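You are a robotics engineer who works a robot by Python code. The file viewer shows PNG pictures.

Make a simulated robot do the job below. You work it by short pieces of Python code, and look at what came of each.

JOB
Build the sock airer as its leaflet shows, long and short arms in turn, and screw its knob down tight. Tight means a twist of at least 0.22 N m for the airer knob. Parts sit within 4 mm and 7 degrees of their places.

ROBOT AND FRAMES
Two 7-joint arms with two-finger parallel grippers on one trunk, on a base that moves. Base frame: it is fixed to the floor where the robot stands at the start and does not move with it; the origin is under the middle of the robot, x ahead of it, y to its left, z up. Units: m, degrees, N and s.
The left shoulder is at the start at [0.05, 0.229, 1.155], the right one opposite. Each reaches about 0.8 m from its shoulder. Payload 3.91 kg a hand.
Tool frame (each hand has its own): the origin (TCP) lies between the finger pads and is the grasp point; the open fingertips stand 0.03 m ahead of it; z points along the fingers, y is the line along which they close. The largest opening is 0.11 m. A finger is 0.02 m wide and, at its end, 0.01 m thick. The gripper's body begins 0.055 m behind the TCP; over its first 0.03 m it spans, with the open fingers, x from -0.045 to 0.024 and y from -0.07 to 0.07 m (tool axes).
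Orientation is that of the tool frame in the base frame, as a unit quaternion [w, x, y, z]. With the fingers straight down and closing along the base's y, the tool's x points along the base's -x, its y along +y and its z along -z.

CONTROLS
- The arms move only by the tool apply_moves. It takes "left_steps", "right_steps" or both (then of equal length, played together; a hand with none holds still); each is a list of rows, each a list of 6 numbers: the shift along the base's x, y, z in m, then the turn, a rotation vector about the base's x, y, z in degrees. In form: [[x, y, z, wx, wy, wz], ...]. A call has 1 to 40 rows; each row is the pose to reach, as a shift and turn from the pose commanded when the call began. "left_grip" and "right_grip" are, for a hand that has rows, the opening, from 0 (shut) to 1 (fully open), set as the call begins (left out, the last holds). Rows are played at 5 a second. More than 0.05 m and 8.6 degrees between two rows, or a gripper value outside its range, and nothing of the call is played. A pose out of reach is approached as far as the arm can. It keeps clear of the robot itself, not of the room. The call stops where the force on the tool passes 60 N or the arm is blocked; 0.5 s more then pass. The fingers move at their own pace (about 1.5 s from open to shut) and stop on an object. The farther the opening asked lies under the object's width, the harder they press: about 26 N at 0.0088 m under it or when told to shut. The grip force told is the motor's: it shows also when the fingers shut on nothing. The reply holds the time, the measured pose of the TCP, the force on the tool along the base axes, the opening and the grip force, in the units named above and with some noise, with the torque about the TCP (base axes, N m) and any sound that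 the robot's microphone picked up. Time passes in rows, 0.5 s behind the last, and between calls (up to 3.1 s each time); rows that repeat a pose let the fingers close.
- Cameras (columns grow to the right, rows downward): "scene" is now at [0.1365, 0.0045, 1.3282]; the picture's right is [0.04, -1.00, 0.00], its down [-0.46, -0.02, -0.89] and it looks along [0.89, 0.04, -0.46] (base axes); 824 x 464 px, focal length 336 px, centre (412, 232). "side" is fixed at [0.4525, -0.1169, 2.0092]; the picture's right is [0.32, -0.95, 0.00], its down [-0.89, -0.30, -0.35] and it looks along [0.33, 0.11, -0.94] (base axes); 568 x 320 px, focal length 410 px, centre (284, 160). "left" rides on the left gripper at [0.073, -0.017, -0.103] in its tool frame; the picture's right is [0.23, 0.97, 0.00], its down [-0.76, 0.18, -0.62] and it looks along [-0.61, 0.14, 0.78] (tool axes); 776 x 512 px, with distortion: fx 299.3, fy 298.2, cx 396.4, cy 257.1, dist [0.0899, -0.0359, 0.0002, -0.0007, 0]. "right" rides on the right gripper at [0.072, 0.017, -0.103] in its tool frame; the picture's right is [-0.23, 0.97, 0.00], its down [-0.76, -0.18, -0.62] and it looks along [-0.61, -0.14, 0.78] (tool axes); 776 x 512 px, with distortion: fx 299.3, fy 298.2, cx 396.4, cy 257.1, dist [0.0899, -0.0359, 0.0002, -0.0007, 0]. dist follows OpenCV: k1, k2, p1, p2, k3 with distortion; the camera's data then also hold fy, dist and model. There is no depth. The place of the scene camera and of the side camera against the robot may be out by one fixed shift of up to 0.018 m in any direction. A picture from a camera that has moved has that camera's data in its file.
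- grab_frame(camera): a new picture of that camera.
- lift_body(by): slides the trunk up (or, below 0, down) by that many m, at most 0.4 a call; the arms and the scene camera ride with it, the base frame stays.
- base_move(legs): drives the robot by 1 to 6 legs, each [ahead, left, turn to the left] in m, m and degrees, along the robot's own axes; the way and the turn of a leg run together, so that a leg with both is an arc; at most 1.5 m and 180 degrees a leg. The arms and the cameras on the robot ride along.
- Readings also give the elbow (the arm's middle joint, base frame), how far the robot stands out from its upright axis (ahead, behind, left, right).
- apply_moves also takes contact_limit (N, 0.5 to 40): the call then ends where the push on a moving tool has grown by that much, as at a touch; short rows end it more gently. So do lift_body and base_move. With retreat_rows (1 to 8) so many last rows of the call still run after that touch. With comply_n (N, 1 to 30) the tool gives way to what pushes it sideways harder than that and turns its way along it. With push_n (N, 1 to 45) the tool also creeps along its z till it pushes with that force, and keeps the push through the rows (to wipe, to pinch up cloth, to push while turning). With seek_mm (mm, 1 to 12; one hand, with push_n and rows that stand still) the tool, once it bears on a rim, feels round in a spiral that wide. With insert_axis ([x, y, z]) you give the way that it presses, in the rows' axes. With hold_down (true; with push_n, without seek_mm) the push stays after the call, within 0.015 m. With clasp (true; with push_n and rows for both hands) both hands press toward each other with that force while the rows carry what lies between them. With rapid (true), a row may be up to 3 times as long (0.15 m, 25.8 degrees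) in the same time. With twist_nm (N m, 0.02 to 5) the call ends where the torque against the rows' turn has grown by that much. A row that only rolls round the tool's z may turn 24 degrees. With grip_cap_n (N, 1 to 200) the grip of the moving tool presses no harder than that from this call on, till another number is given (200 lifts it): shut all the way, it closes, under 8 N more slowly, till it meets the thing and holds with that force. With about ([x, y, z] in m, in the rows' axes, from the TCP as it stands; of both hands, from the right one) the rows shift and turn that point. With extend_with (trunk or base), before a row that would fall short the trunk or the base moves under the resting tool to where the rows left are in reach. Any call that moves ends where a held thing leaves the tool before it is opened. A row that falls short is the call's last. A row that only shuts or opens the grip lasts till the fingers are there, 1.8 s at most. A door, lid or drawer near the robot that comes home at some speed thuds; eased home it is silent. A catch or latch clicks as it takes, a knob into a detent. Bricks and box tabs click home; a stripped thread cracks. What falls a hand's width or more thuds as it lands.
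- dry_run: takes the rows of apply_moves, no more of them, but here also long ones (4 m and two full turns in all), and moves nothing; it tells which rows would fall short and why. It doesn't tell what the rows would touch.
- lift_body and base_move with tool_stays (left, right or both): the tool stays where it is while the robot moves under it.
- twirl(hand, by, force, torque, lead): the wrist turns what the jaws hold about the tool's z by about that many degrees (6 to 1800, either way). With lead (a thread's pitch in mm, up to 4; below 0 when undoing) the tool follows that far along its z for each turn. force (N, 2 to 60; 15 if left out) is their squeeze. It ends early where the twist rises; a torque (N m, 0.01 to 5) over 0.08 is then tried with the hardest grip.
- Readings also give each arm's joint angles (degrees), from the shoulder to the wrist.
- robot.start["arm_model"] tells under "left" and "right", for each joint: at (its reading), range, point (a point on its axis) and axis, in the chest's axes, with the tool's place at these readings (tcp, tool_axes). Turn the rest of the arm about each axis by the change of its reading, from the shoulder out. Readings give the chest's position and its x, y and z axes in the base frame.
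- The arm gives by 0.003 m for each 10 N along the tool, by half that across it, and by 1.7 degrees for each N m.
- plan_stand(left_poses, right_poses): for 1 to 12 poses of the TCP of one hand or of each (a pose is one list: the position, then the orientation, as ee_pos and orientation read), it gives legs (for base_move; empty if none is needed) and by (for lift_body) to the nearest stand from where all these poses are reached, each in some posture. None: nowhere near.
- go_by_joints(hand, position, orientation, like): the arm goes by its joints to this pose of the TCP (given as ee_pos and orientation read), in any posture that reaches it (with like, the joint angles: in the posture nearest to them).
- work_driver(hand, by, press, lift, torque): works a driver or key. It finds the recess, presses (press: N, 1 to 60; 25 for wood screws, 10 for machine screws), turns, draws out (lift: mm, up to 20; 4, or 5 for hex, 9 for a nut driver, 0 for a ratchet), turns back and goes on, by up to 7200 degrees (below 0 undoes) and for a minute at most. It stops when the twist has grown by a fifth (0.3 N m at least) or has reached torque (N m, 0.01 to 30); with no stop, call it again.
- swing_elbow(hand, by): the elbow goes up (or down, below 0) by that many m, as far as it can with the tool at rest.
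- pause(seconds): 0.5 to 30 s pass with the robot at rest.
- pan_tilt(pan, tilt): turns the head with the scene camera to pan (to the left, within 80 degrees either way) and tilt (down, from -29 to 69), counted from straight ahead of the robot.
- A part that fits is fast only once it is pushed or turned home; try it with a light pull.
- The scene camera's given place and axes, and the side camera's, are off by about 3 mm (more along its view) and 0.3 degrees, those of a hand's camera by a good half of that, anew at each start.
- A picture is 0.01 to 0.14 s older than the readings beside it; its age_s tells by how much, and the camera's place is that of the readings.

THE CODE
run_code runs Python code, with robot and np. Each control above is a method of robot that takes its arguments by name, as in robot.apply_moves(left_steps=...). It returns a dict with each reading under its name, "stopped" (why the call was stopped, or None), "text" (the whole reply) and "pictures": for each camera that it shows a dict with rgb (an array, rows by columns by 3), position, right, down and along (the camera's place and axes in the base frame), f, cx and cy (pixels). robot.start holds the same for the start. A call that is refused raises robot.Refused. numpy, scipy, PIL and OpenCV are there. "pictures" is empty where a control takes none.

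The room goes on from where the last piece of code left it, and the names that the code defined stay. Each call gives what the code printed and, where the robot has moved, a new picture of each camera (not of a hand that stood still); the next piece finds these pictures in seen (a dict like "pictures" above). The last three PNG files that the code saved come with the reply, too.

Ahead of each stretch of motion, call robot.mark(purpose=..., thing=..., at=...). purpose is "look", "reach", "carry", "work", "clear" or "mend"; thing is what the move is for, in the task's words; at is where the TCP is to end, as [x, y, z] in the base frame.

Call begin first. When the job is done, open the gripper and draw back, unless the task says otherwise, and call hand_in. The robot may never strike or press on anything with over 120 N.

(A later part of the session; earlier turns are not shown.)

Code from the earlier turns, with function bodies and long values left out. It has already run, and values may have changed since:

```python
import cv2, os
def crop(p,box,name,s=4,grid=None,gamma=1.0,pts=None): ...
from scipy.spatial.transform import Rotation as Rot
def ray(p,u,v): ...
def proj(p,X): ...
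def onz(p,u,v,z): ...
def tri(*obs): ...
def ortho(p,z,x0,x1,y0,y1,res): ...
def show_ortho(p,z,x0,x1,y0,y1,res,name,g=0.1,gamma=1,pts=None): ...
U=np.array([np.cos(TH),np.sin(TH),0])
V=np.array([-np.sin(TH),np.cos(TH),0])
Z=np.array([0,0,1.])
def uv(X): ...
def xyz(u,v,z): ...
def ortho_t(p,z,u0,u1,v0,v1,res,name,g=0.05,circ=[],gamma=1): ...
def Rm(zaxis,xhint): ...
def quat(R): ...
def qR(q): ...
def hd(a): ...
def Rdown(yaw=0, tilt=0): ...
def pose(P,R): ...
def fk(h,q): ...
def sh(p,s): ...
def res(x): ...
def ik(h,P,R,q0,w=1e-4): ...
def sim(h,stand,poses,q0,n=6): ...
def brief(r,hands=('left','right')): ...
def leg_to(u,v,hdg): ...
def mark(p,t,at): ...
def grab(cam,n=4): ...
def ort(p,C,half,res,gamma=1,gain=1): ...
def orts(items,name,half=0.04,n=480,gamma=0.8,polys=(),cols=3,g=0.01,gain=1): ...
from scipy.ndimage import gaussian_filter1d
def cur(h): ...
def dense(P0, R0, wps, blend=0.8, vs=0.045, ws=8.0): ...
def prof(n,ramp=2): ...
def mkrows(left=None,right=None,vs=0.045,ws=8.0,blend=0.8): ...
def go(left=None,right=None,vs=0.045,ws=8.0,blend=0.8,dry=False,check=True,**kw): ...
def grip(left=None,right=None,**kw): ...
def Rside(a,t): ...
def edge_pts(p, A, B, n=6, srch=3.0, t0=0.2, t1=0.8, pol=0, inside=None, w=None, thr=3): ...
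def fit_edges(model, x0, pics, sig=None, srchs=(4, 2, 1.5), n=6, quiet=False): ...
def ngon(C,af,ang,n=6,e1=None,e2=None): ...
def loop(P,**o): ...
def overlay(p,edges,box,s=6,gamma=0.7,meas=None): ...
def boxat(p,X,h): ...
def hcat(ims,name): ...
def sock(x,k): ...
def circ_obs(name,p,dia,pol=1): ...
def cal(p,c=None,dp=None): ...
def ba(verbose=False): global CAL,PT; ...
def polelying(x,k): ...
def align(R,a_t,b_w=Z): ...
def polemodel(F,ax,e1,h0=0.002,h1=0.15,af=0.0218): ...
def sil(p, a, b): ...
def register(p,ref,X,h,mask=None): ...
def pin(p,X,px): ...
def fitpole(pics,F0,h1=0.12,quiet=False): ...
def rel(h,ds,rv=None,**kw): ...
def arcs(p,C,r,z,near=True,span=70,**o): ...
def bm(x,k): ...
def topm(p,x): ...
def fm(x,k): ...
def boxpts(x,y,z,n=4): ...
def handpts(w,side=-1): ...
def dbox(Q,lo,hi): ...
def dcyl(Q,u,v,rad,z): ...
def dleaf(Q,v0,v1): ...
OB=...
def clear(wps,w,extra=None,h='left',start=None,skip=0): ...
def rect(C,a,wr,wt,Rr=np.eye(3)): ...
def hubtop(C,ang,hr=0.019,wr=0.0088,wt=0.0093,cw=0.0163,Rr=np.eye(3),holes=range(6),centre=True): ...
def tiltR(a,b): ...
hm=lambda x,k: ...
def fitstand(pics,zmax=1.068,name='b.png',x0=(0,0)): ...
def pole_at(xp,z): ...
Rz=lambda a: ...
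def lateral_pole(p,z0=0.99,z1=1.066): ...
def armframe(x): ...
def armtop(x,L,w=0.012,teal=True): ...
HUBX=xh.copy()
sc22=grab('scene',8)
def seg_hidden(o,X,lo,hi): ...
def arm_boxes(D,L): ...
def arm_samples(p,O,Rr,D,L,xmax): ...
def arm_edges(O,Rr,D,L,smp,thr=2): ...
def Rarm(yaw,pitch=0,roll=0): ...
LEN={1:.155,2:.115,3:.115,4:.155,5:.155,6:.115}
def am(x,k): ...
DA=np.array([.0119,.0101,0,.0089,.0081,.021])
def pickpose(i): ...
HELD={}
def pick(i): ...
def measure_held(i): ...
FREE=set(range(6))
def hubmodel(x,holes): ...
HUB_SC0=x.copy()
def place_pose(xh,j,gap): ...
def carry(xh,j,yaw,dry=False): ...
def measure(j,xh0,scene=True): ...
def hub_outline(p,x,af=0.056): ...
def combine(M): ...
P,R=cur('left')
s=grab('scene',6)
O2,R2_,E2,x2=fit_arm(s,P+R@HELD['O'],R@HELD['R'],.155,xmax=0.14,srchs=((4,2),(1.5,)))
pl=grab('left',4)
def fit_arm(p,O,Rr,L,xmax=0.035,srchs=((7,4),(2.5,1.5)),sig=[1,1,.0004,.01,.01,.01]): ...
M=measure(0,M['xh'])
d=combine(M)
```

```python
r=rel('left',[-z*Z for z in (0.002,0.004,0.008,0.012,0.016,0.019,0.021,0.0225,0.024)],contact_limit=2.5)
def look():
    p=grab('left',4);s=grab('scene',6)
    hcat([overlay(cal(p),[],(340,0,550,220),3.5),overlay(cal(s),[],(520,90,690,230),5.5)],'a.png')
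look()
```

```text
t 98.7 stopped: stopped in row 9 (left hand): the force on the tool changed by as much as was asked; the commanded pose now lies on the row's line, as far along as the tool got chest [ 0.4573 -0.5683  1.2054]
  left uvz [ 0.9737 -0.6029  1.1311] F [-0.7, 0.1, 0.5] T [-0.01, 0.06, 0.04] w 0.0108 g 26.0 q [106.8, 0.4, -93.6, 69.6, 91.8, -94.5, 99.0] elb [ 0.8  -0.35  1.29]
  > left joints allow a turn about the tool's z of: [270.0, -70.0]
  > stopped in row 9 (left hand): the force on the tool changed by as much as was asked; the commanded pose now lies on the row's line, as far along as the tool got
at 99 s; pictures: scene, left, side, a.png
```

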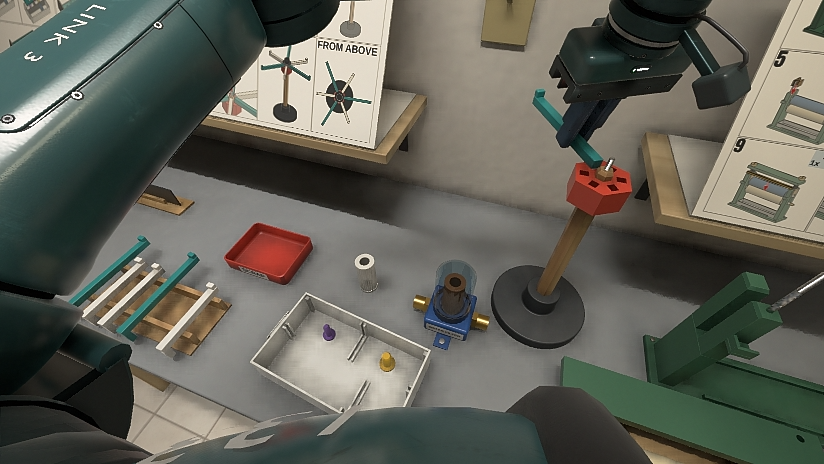

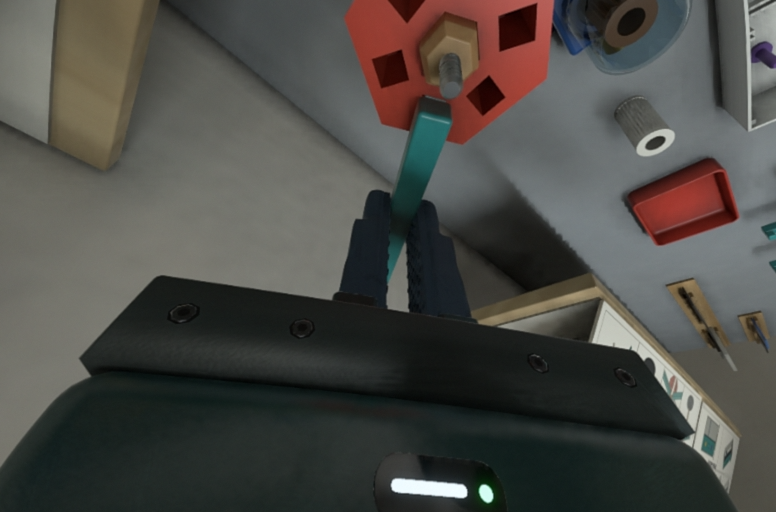

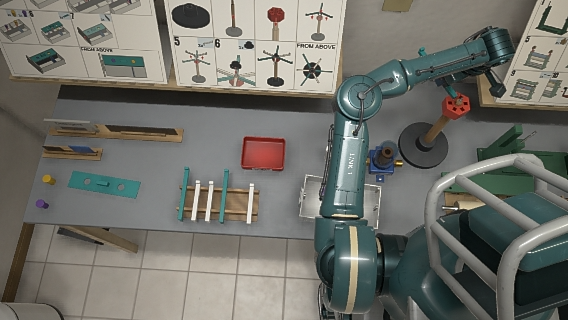

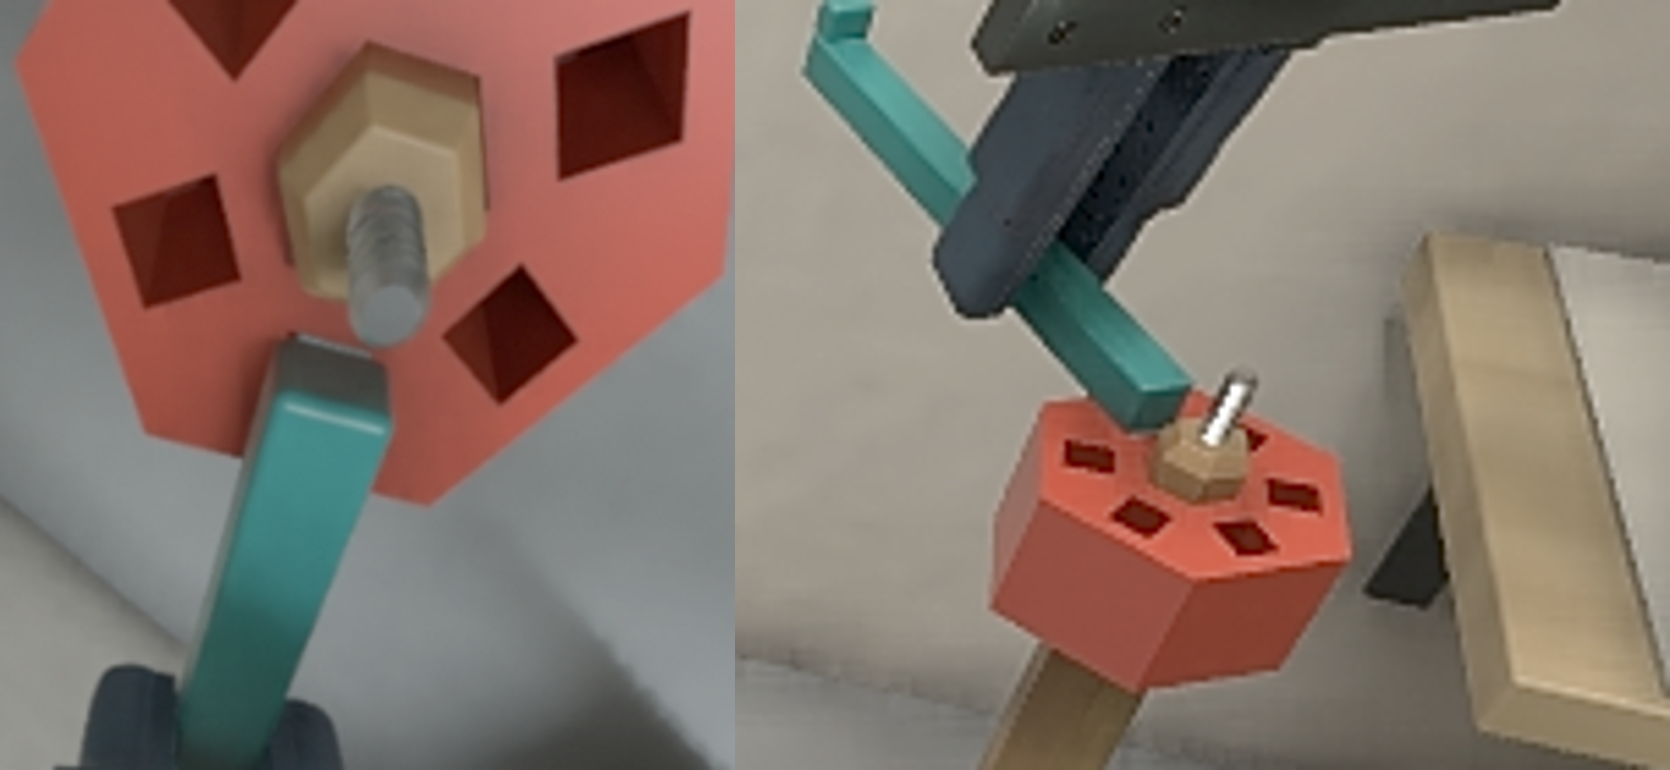

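```python
def dense(P0,R0,wps,blend=0.8,vs=0.045,ws=8.0):
    Ps=[P0];Qs=[Rot.from_matrix(R0).as_quat()];p,r=P0,R0;dt=0.02
    for P,R,*sp in wps:
        R=r if R is None else R
        rv=Rot.from_matrix(R@r.T).as_rotvec();T=max(np.linalg.norm(P-p)/(sp[0] if sp else vs),np.degrees(np.linalg.norm(rv))/ws,dt)
        n=int(np.ceil(T/dt))
        for t in np.linspace(0,1,n+1)[1:]:
            Ps.append(p+(P-p)*t);q=(Rot.from_rotvec(rv*t)*Rot.from_matrix(r)).as_quat();Qs.append(q if q@Qs[-1]>0 else -q)
        p,r=P,R
    A=np.c_[np.array(Ps),np.array(Qs)]
    if len(wps)>1:
        sg=min(blend/dt,(len(A)-1)/4.1);m=int(4*sg)
        B=np.r_[2*A[0]-A[m:0:-1],A,2*A[-1]-A[-2:-m-2:-1]]
        A=gaussian_filter1d(B,sg,axis=0)[m:m+len(A)]
    return A,(len(A)-1)*dt
def to_rack(i,yaw):
    PG,RG=pickpose(i);P,R=cur('left')
    WP=[(P+0.06*Z,R,0.035),(xyz(0.76,-0.30,1.17)+0.04*hd(yaw*0.5),Rdown(yaw*0.5,15)),(PG+xyz(-0.01,-0.01,0.11),RG),(PG-0.05*RG[:,2],RG,0.035),(PG,RG,0.02)]
    clear(WP,0.029,skip=0.03)
    r=go(left=WP,blend=0.6)
    e=cur('left')[0]-PG;print('pose error mm',uv(e)*1000)
    assert np.abs(r['left_force']).max()<4 and np.abs(e).max()<0.004
    grip(left=0);measure_held(i)
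def hub_now(x0,pics=('scene','side')):
    cq=[cal(grab(c,6)) for c in pics]
    x=fit_edges(lambda x,k:hubmodel(x,FREE)+hub_outline(cq[k],x),x0[:6],cq,sig=[1,1,.0005,10,1,1],srchs=(5,3,1.5,1))
    hcat([overlay(c,hubmodel(x,FREE)+hub_outline(c,x),boxat(c,xyz(*x[:3]),50),6) for c in cq],'b.png');print('hub',x);return x
mark('clear','first long arm',cur('left')[0]+0.06*Z)
grip(left=0.26);FREE-={0}
look();os.replace('a.png','c.png')
mark('reach','second long arm',pickpose(4)[0])
to_rack(4,31)
XH=hub_now(HUB_SC0)
```

```text
t 99.2 stopped: None chest [ 0.4574 -0.5683  1.2054]
  left uvz [ 0.9737 -0.603   1.1311] F [0.1, -0.2, 0.1] T [0.05, 0.01, 0.02] w 0.0292 g 0.1 q [106.8, 0.4, -93.6, 69.6, 91.8, -94.5, 99.0] elb [ 0.8  -0.35  1.29]
  > left_mean force: [0.03, 0.19, 0.35]
  > right_mean force: [-0.1, 0.0, -0.35]
  > left joints allow a turn about the tool's z of: [270.0, -70.0]
{'pole': (0.051, 0.05)}
t 104.5 stopped: None chest [ 0.4565 -0.5677  1.2061]
  left uvz [ 0.6846 -0.0453  0.8804] F [-0.2, 0.4, 0.1] T [0.03, 0.0, 0.01] w 0.0292 g 0.0 q [105.5, 124.7, -125.9, 117.4, 71.6, -59.5, -2.3] elb [ 0.35 -0.07  1.15]
  > left joints allow a turn about the tool's z of: [170.0, -190.0]
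pose error mm [0.2365 0.7985 1.4053]
t 105.2 stopped: None chest [ 0.4566 -0.5677  1.2061]
  left uvz [ 0.6847 -0.0453  0.8804] F [-0.7, -0.9, -0.7] T [0.03, -0.01, 0.04] w 0.0109 g 26.3 q [105.5, 124.7, -125.9, 117.4, 71.6, -59.5, -2.3] elb [ 0.35 -0.07  1.15]
  > left_mean force: [0.01, 0.05, 0.03]
  > right_mean force: [-0.17, -0.12, -0.39]
  > left joints allow a turn about the tool's z of: [170.0, -190.0]
root [ 0.637  -0.0455  0.8652] [ 0.0048  0.0012 -0.0014]
in tool [ 0.0499 -0.0002  0.0026]
n 204 rms px 0.24 med 0.12
hub [ 0.9233 -0.6351  1.1035  0.4896  1.2725  0.9551]
at 105 s; pictures: scene, left, side, c.png, a.png, b.png
```

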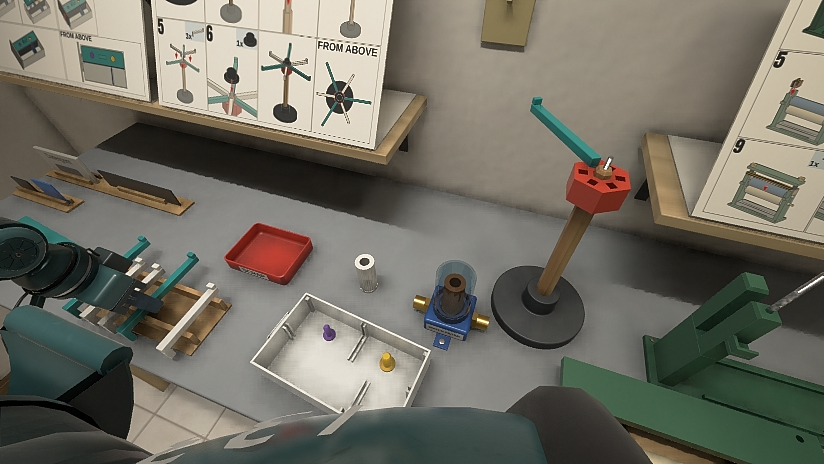

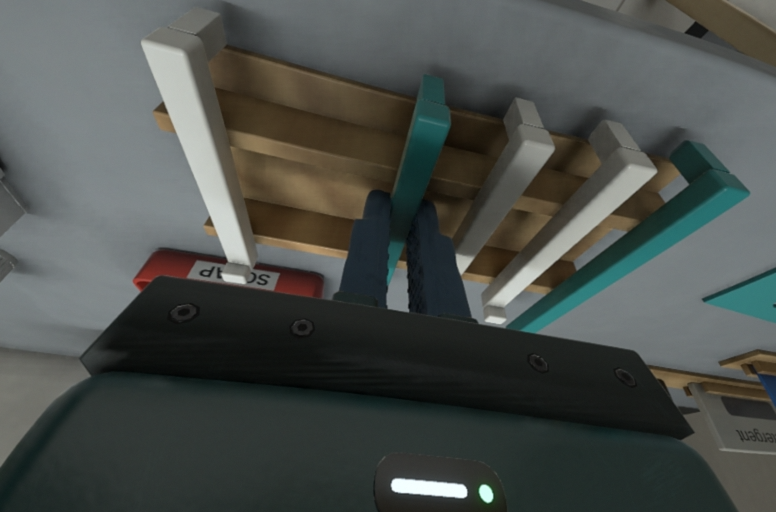

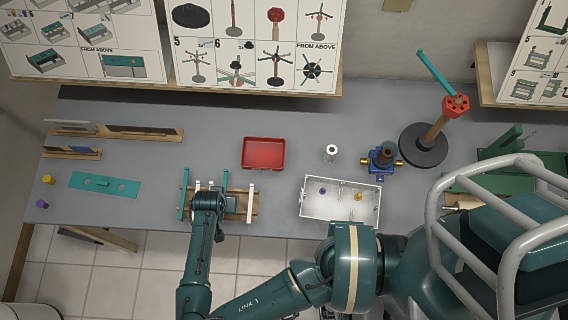

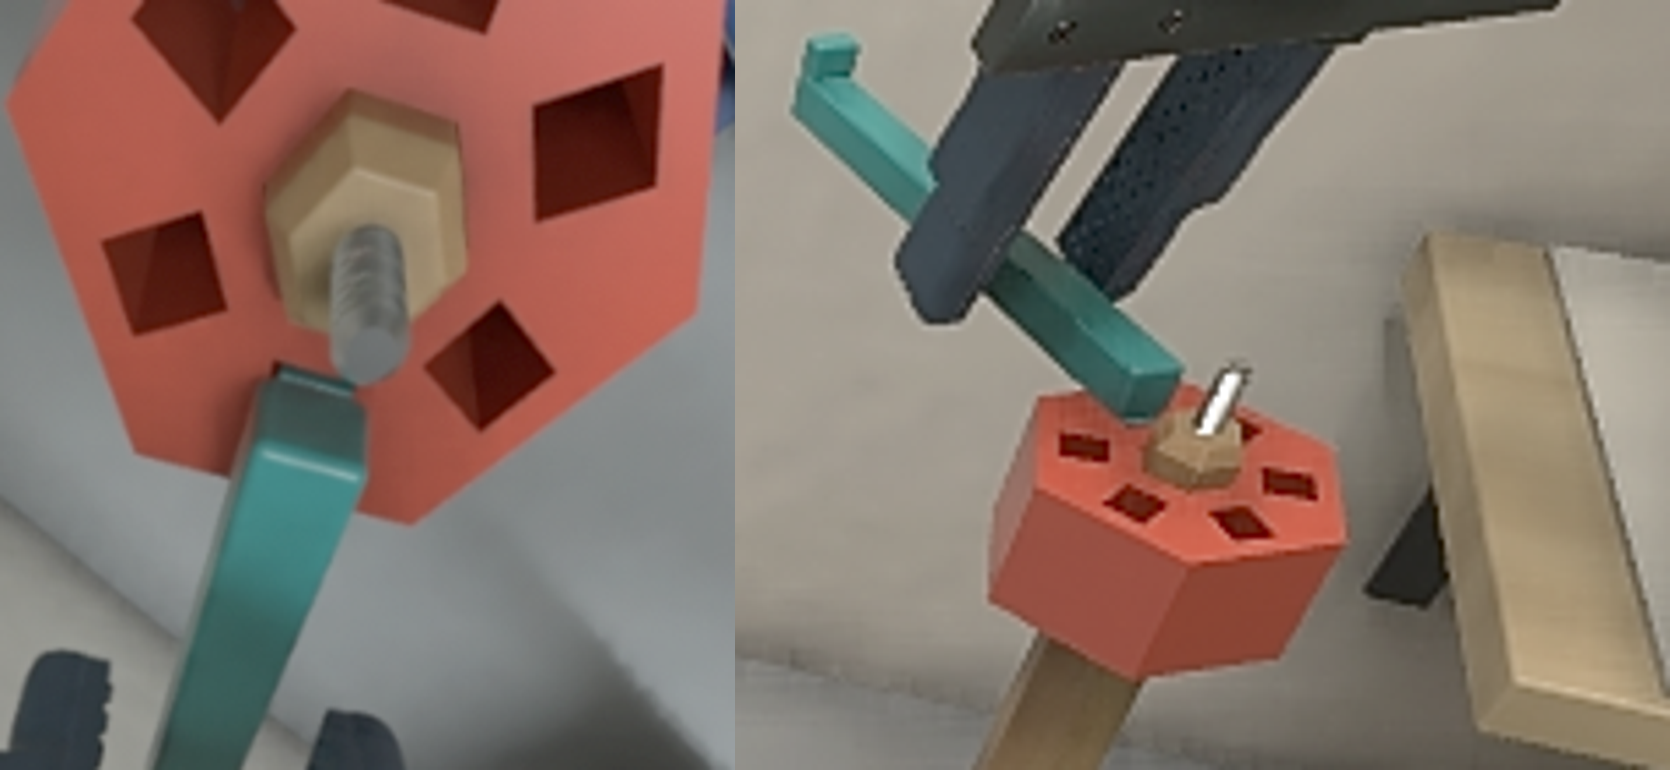

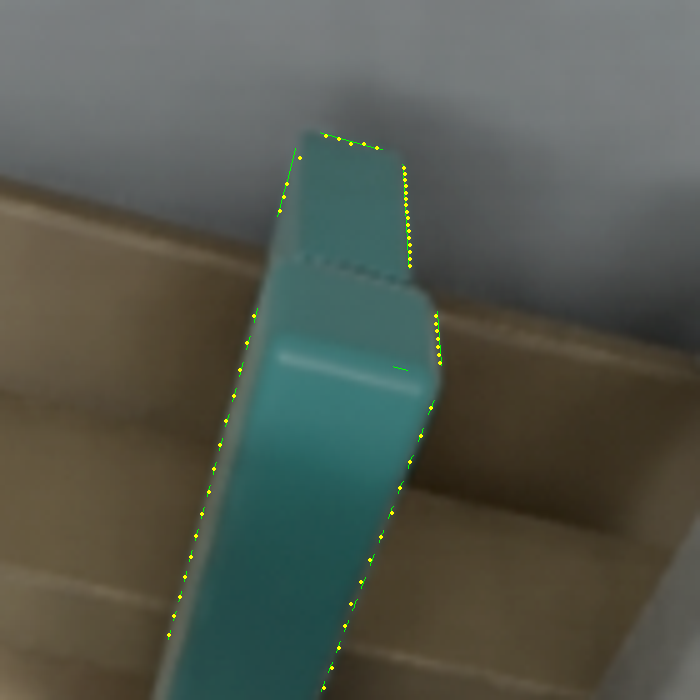

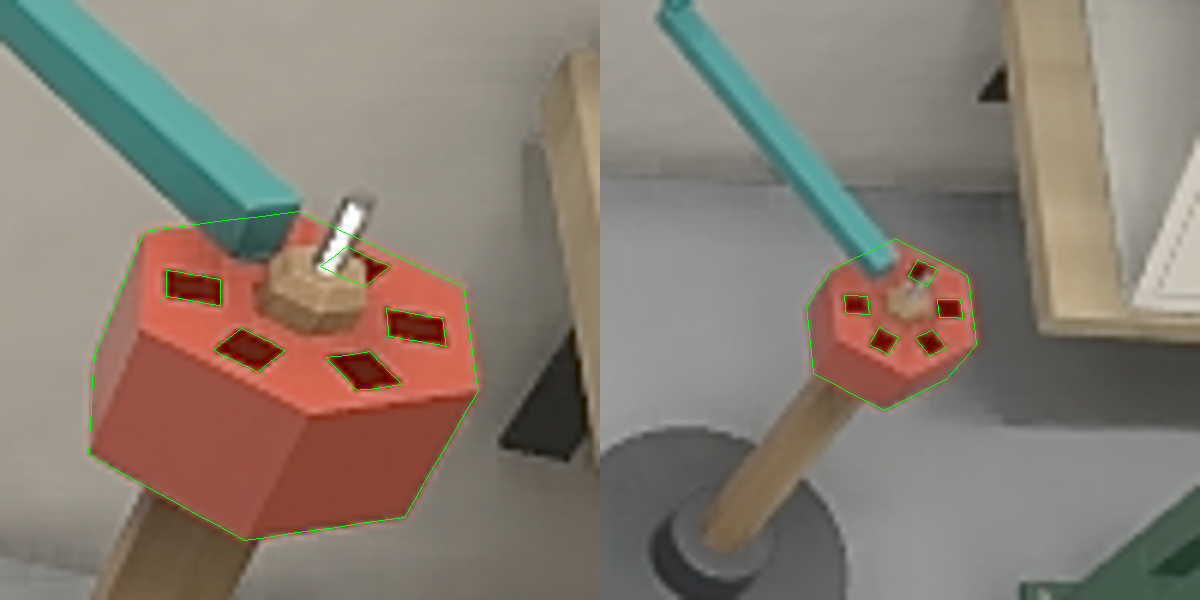

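```python
fit_arm.__defaults__=(0.035,((7,4),(2.5,1.5)),[1,1,.00002,.005,.005,.005])
def add_arm_obstacle(j,L):
    e=uv(hd(30.6+60*j));a=np.array([.92,-.636,1.112])
    OB['arm%d'%j]=lambda Q:np.linalg.norm(Q-a-np.clip((Q-a)@e,.015,.015+L)[:,None]*e,axis=1)-0.009
add_arm_obstacle(0,.155)
mark('carry','second long arm',place_pose(XH,4,-0.021)[0])
r=carry(XH,4,-89.5)
M=measure(4,XH);d=combine(M)
```

```text
{'pole': (0.0, 0.97), 'arm0': (0.012, 0.99)}
t 110.2 stopped: None chest [ 0.4566 -0.5677  1.206 ]
  left uvz [ 0.925  -0.6948  1.1542] F [-0.4, -0.5, -0.8] T [0.01, -0.01, -0.01] w 0.0108 g 26.1 q [106.9, -3.4, -89.5, 64.2, 112.0, -82.8, -20.9] elb [ 0.8  -0.38  1.3 ]
  > left joints allow a turn about the tool's z of: [150.0, -210.0]
n 46 rms px 0.28 med 0.21
hand: slip [-0.0001 -0.0008  0.      0.0006  0.     -0.0003] hub [ 0.9238 -0.6356  1.104   0.8129  1.3273  1.0092] 
  peg-hole (rad,tan,up) mm [-1.6863 -0.9328  3.1154] rot [ 0.2684  0.3603 -0.1201]
n 86 rms px 0.19 med 0.10
head: hub [ 0.9226 -0.6349  1.104   0.4738  1.349   1.0172] 
  peg-hole mm [-1.6351  1.7794  3.1733] rot [0.2894 0.369  0.2189]
combined mm [-2.4095 -1.1217  4.8364]
at 110 s; pictures: scene, left, side, a.png
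```

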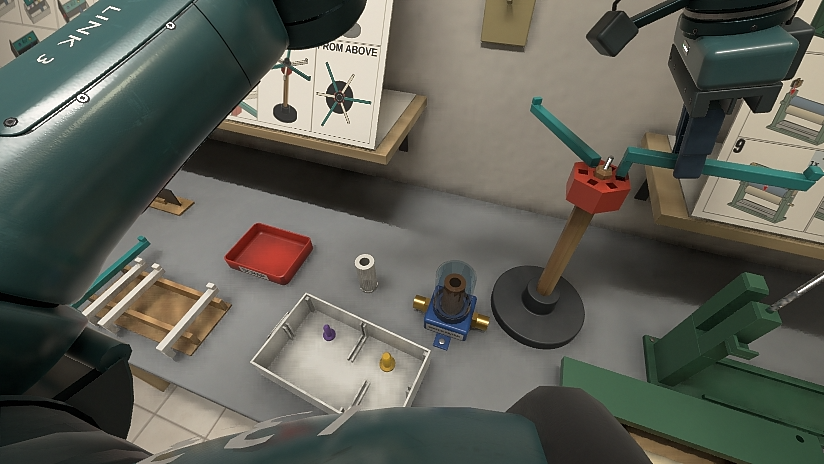

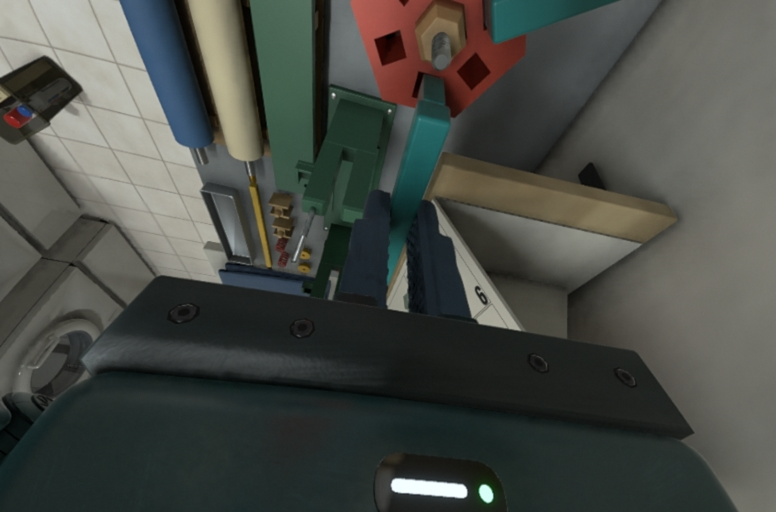

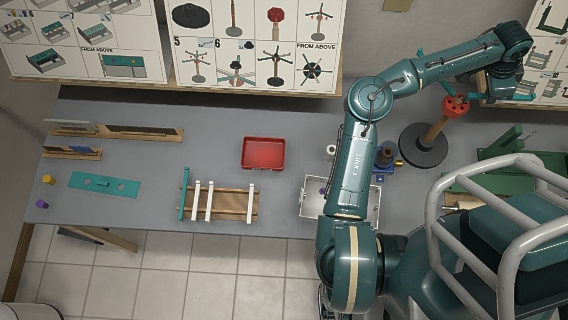

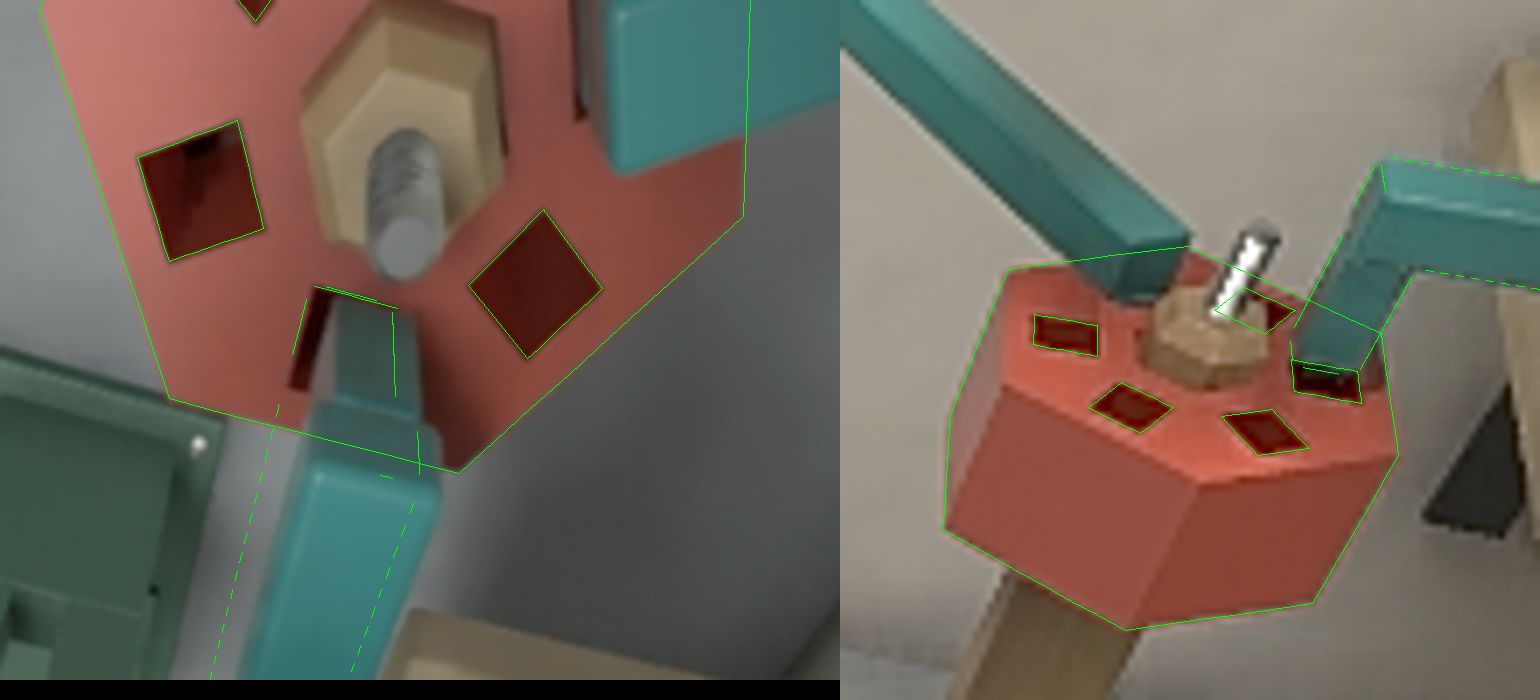

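```python
def camframe(p): c=cal(p);return c['position'],np.stack([c['right'],c['down'],c['along']],1)
def held_cam():
    p=HELD['pic'];i=HELD['i'];o,A=camframe(p)
    P=np.array(p['position'])-Rdown(0.1,15)@np.array([0.073,-0.017,-0.103])
    O,Rr,E,x=fit_arm(p,xyz(0.6365,P@V-0.0003,0.865),Rarm(0.1),LEN[i])
    HELD.update(Oc=A.T@(O-o),Rc=A.T@Rr);print('root',uv(O),'in cam',HELD['Oc'])
    return O,Rr,E
held_cam()
def measure(j,xh0,scene=True):
    p=grab('left',6);c=cal(p);L=LEN[HELD['i']];o,A=camframe(p)
    O,Rr=o+A@HELD['Oc'],A@HELD['Rc']
    _,_,_,xa=fit_arm(p,O,Rr,L,srchs=((2,),(1.5,)))
    E=arm_edges(O,Rr,DA,L,arm_samples(c,O,Rr,DA,L,0.035))
    def hmod(x,k):
        T=tiltR(x[4],x[5]);a=x[3]+30+60*j;C=xyz(*x[:3])
        return hubmodel(x,FREE-{j})+loop(rect(C+0.019*T@hd(a),a,.0095,.0085,T),pol=1,w=[1,0,0],n=6,t0=.25,t1=.75,thr=12)[1:2]+hub_outline(c,x)
    xh=fit_edges(hmod,xh0[:6],[c],sig=[1,1,.001,10,.1,.1],srchs=(8,4,2,1.2))
    def off(O,Rr,xh):
        T=tiltR(xh[4],xh[5]);Ra=T@Rarm(xh[3]+30+60*j);H=xyz(*xh[:3])+Ra@[0.019,0,0];B=O+Rr@[DA[3]/2,0,-DA[1]-DA[5]]
        return Ra.T@(B-H),np.degrees(Rot.from_matrix(Ra.T@Rr).as_rotvec()),Ra,B
    d,w,Ra,B=off(O,Rr,xh);print('hand: slip',xa[:3]*1000,'hub',xh,'\n  peg-hole (rad,tan,up) mm',d*1000,'rot',w)
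    hole=lambda x:hubmodel(x,{j})
    ims=[overlay(c,E+hmod(xh,0)+hole(xh),(340,0,550,170),4)]
    out=dict(d=d,w=w,Ra=Ra,B=B,xh=xh)
    s=grab('scene',6);cs=cal(s)
    xs=fit_edges(lambda x,k:hubmodel(x,FREE-{j})+hub_outline(cs,x),xh,[cs],sig=[1,1,.00003,10,.1,.1],srchs=(3,1.5,1))
    O2,R2_,E2,_=fit_arm(s,O+xyz(*(xs-xh)[:3]),Rr,L,srchs=((2.5,1.5),(1.2,)))
    d2,w2,_,_=off(O2,R2_,xs);print('head: hub',xs,'\n  peg-hole mm',d2*1000,'rot',w2);out['d2']=d2
    ims.append(overlay(cs,E2+hubmodel(xs,FREE)+hub_outline(cs,xs),boxat(cs,xyz(*xh[:3]),50),7))
    hcat(ims,'a.png');return out
M=measure(4,XH);d=combine(M)
for k in range(3):
    q=robot.grab_frame(camera='left');print(q['pictures']['left']['position'],q.get('left_ee_pos'))
P,R=cur('left');print(P+R@[0.073,-0.017,-0.103])
```

```text
root [ 0.6371 -0.0455  0.865 ] in cam [ 0.0122 -0.0453  0.0995]
n 46 rms px 0.28 med 0.21
hand: slip [-0.0576  0.3098 -0.0065] hub [ 0.9237 -0.6356  1.104   0.832   1.2878  0.9698] 
  peg-hole (rad,tan,up) mm [-1.1524  1.4549  2.8724] rot [ 0.2516  0.0505 -0.0876]
n 86 rms px 0.20 med 0.10
head: hub [ 0.9226 -0.6349  1.104   0.5207  1.3018  0.9742] 
  peg-hole mm [-1.4238  2.2049  2.8903] rot [0.2658 0.0557 0.2235]
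combined mm [-1.426   1.3847  3.4262]
[ 1.0355 -0.3396  1.234 ] None
[ 1.0355 -0.3396  1.234 ] None
[ 1.0355 -0.3396  1.234 ] None
[ 1.0333 -0.3382  1.2345]
at 110 s; pictures: a.png
```

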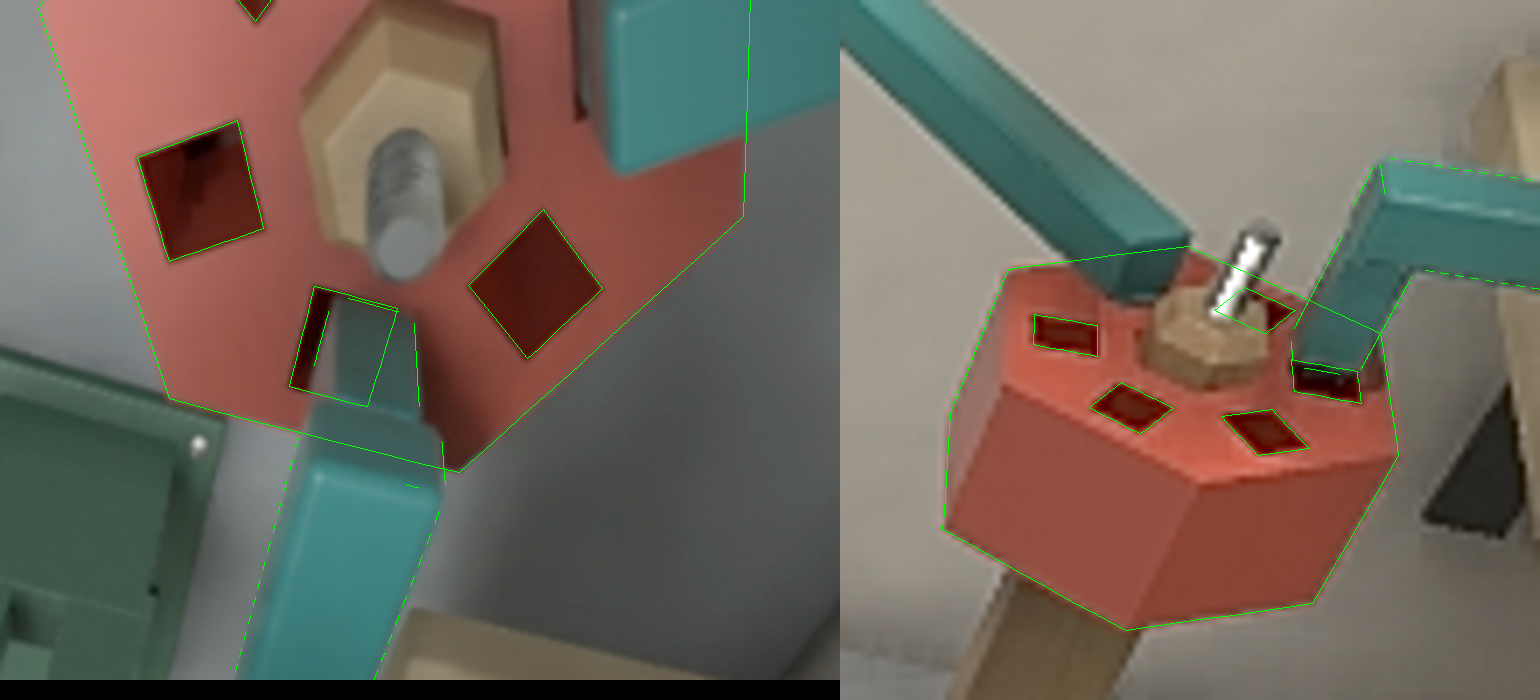

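```python
def insert(M,d):
    g=d[2];zs=[max(g-0.002,0.0005),g-0.0005,g+0.002,g+0.006,g+0.0105,g+0.015,g+0.0185,g+0.0205,g+0.022,g+0.0235]
    z0=cur('left')[0][2]
    r=rel('left',[M['Ra']@np.array([-d[0],-d[1],-z]) for z in zs],contact_limit=2.5)
    depth=z0-cur('left')[0][2]-g;print('depth mm',depth*1000);look();return depth
d[0]-=0.0001
dep=insert(M,d)
```

```text
t 112.8 stopped: stopped in row 10 (left hand): the force on the tool changed by as much as was asked; the commanded pose now lies on the row's line, as far along as the tool got chest [ 0.4565 -0.5677  1.2058]
  left uvz [ 0.9229 -0.6994  1.1293] F [0.2, 0.2, 0.6] T [0.07, 0.04, -0.02] w 0.0108 g 26.2 q [105.3, -3.4, -91.5, 66.0, 111.3, -79.9, -20.1] elb [ 0.8  -0.37  1.29]
  > left joints allow a turn about the tool's z of: [150.0, -210.0]
  > stopped in row 10 (left hand): the force on the tool changed by as much as was asked; the commanded pose now lies on the row's line, as far along as the tool got
depth mm 21.473847682329453
at 113 s; pictures: scene, left, side, a.png
```

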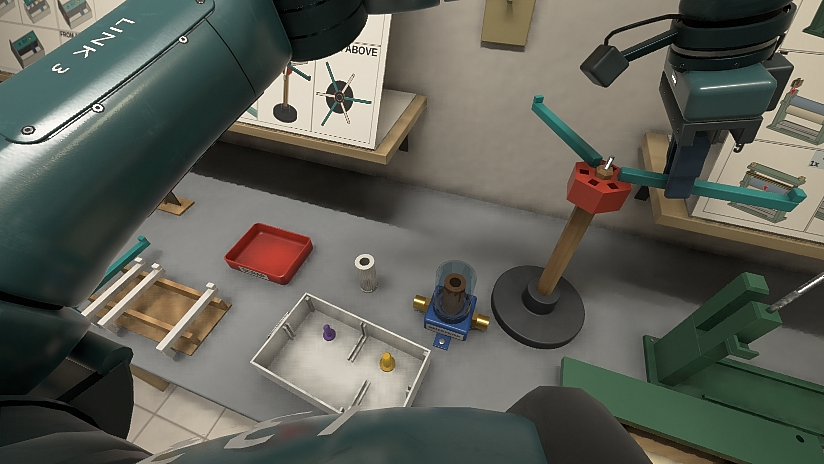

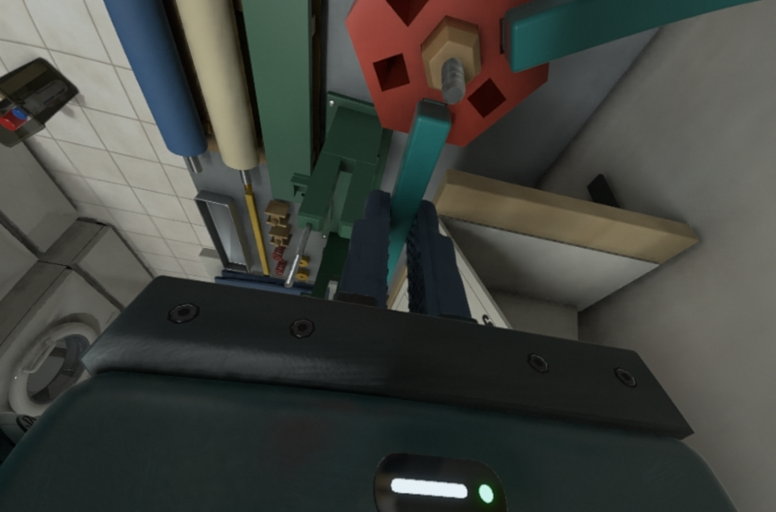

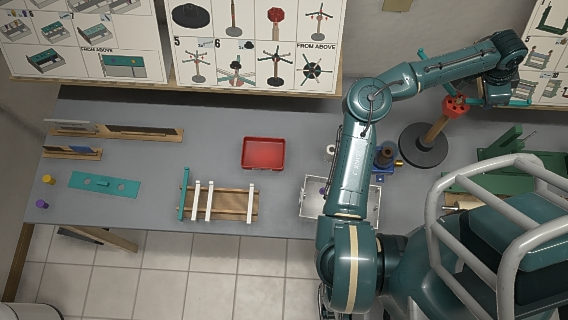

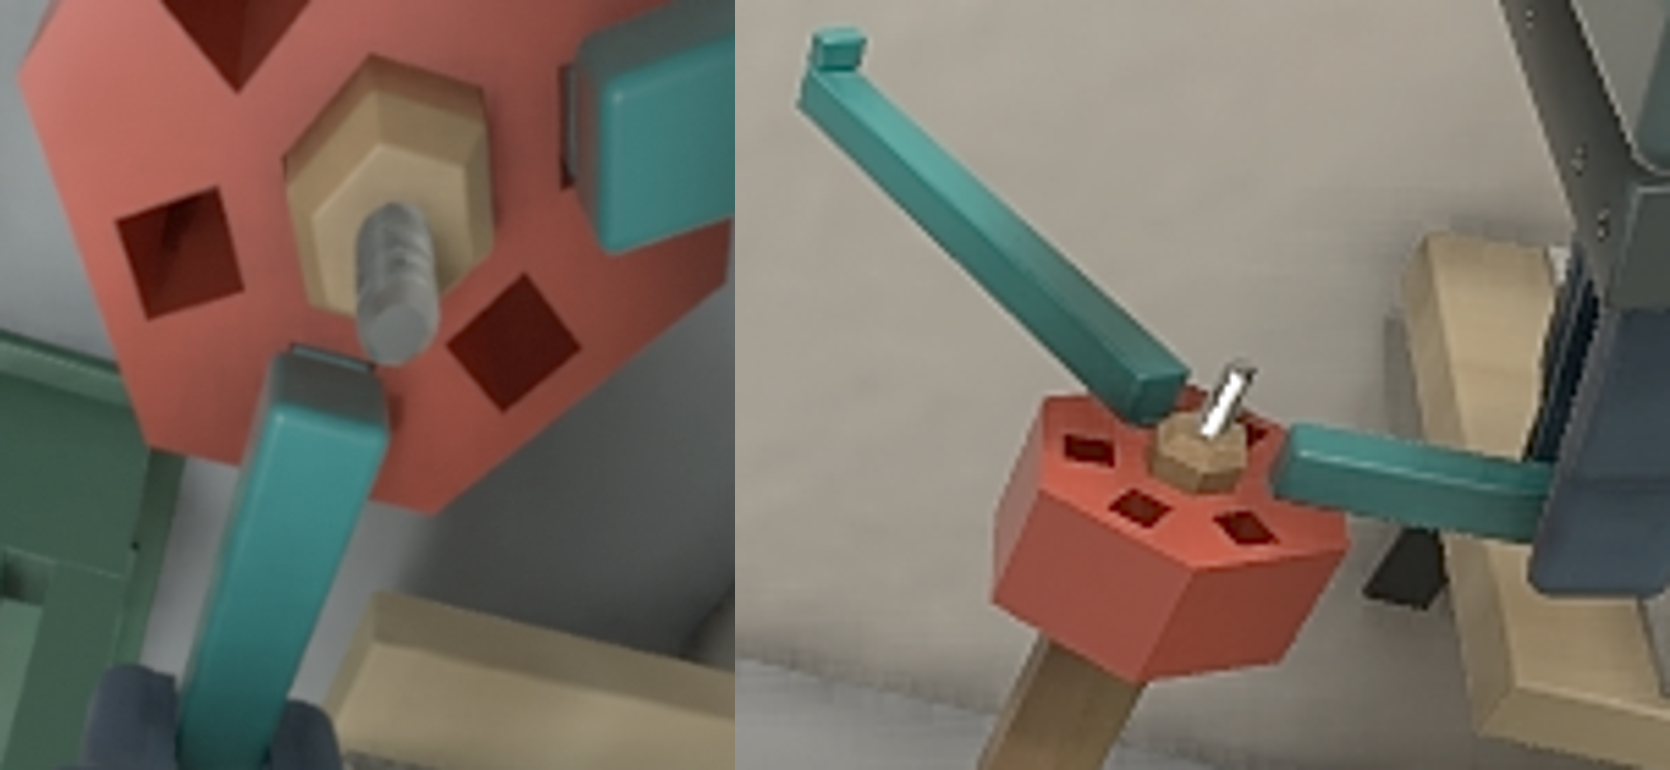

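```python
def measure_held(i):
    p=grab('left',6);P,R=cur('left');HELD.update(i=i,pic=p)
    O,Rr,E=held_cam()
    Pc=np.array(p['position'])-R@np.array([0.0727,-0.0168,-0.1027]);P=(P+Pc)/2
    HELD.update(O=R.T@(O-P),R=R.T@Rr);print('in tool',HELD['O'])
    overlay(cal(p),E,boxat(cal(p),O,70),4,meas=0).save('c.png')
mark('clear','second long arm',cur('left')[0]+0.06*Z)
grip(left=0.26);FREE-={4};add_arm_obstacle(4,.155)
mark('reach','third long arm',pickpose(1)[0])
to_rack(1,-89)
XH=hub_now(XH)
carry(XH,2,-209.4,dry=True);
```

```text
t 113.3 stopped: None chest [ 0.4566 -0.5677  1.2058]
  left uvz [ 0.9229 -0.6994  1.1293] F [-0.4, -0.4, 0.3] T [-0.02, 0.01, -0.02] w 0.029 g 0.0 q [105.3, -3.4, -91.5, 66.0, 111.3, -79.9, -20.1] elb [ 0.8  -0.37  1.29]
  > left_mean force: [0.0, -0.16, -0.11]
  > right_mean force: [-0.13, -0.21, 0.16]
  > left joints allow a turn about the tool's z of: [150.0, -210.0]
{'pole': (0.026, 0.14), 'arm0': (0.033, 0.13), 'arm4': (0.009, 0.03)}
t 119.1 stopped: None chest [ 0.4568 -0.5663  1.2047]
  left uvz [0.6854 0.0719 0.8808] F [0.2, 0.1, -0.1] T [-0.03, -0.01, 0.03] w 0.029 g 0.1 q [119.8, 123.2, -125.9, 92.2, 80.4, -67.0, -26.5] elb [ 0.37 -0.07  1.12]
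  > left joints allow a turn about the tool's z of: [140.0, -210.0]
pose error mm [1.0886 1.5837 1.8053]
t 119.9 stopped: None chest [ 0.4568 -0.5664  1.2047]
  left uvz [0.6854 0.0718 0.881 ] F [-0.1, -0.1, 0.0] T [-0.01, 0.02, 0.0] w 0.011 g 26.2 q [119.8, 123.2, -125.9, 92.3, 80.4, -67.0, -26.5] elb [ 0.37 -0.07  1.12]
  > left_mean force: [0.19, -0.05, -0.03]
  > right_mean force: [0.24, 0.02, -0.39]
  > left joints allow a turn about the tool's z of: [140.0, -210.0]
root [0.6368 0.0714 0.865 ] in cam [ 0.0127 -0.0459  0.0986]
in tool [0.0514 0.0002 0.0024]
n 173 rms px 0.24 med 0.12
hub [ 0.9246 -0.6385  1.1035  0.414   1.6529 -0.9328]
{'pole': (0.0, 0.99), 'arm0': (0.01, 1.0), 'arm4': (0.011, 1.0)}
DRY 32 every row is in reach
at 120 s; pictures: scene, left, side, c.png, b.png
```

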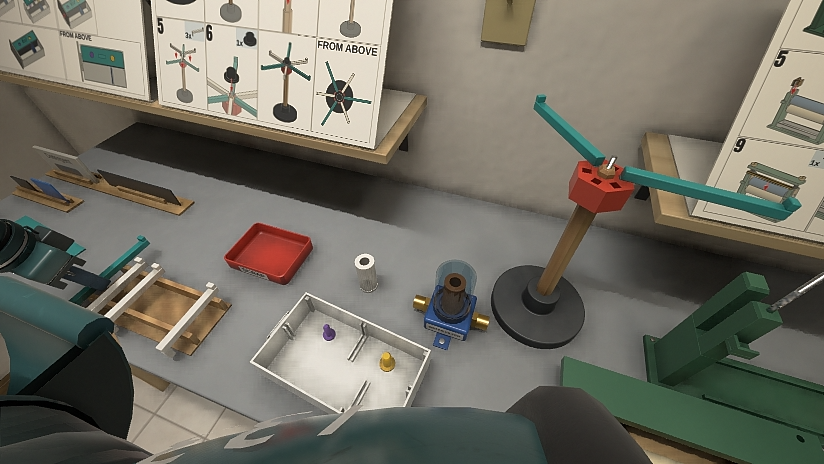

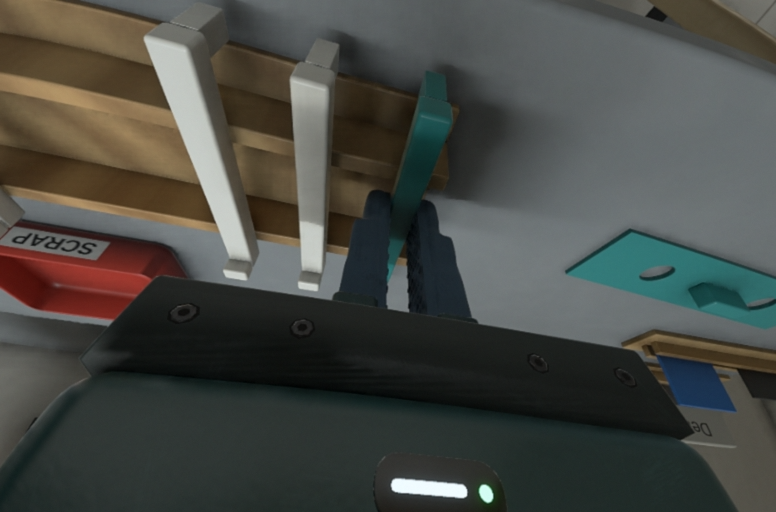

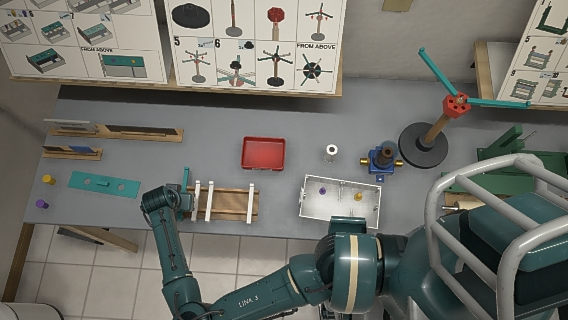

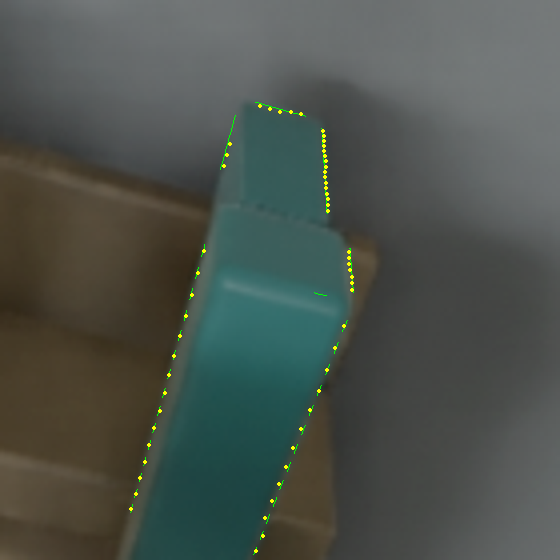

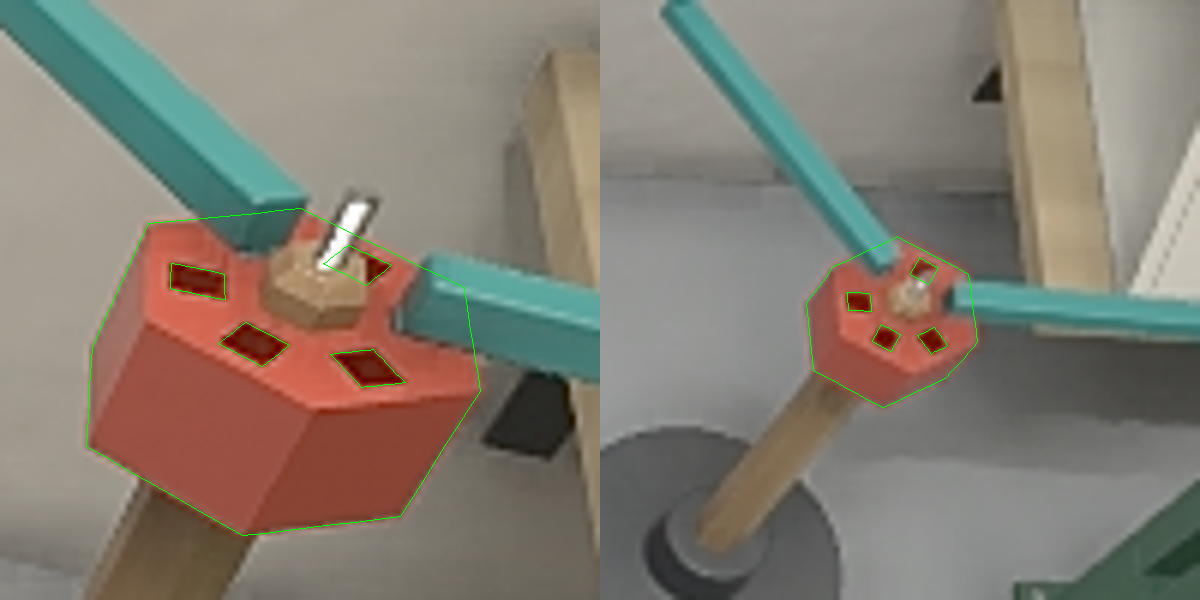

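```python
def carry(xh,j,yaw,dry=False):
    P,R=cur('left');PT_,RT_=place_pose(xh,j,0.0055)
    up=PT_+0.043*Z
    via=xyz(0.76,-0.30,1.10)+0.04*hd(yaw*0.55)
    WP=[(P+0.065*Z,R,0.035),(via,Rdown(yaw*0.55,15)),(up+xyz(-0.035,0.08,0.008),Rdown(yaw*0.95,15)),(up,RT_),(PT_,RT_,0.025)]
    L=LEN[HELD['i']];ap=np.r_[boxpts((0,L),(-.006,.006),(-.01,.01),5),boxpts((0,.009),(-.004,.004),(-.031,-.01),2)]@HELD['R'].T+HELD['O']
    clear(WP[:-1],0.012,ap)
    return go(left=WP,blend=0.55,dry=dry,vs=0.043)
mark('carry','third long arm',place_pose(XH,2,-0.021)[0])
r=carry(XH,2,-209.4)
M=measure(2,XH);d=combine(M)
```

```text
{'pole': (0.025, 0.99), 'arm0': (0.038, 0.99), 'arm4': (0.039, 0.99)}
t 126.9 stopped: None chest [ 0.4568 -0.5664  1.2052]
  left uvz [ 0.8697 -0.6082  1.1565] F [0.2, -0.2, -0.3] T [0.02, -0.03, -0.02] w 0.011 g 26.0 q [111.6, -1.2, -95.7, 68.8, 123.4, -105.4, -138.8] elb [ 0.79 -0.36  1.32]
  > left joints allow a turn about the tool's z of: [30.0, -330.0]
n 40 rms px 0.27 med 0.17
hand: slip [ 0.0119  0.0917 -0.0117] hub [ 0.9231 -0.6392  1.1036  0.4282  1.6433 -0.9349] 
  peg-hole (rad,tan,up) mm [-1.2822  0.6429  3.9792] rot [-0.2696 -0.0597 -0.1931]
n 51 rms px 0.22 med 0.08
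head: hub [ 0.9244 -0.6385  1.1036  0.2772  1.646  -0.9363] 
  peg-hole mm [-6.6551  1.0647  4.1559] rot [-0.2693 -0.057  -0.0422]
combined mm [-2.3683  0.5527  6.3989]
at 127 s; pictures: scene, left, side, a.png
```

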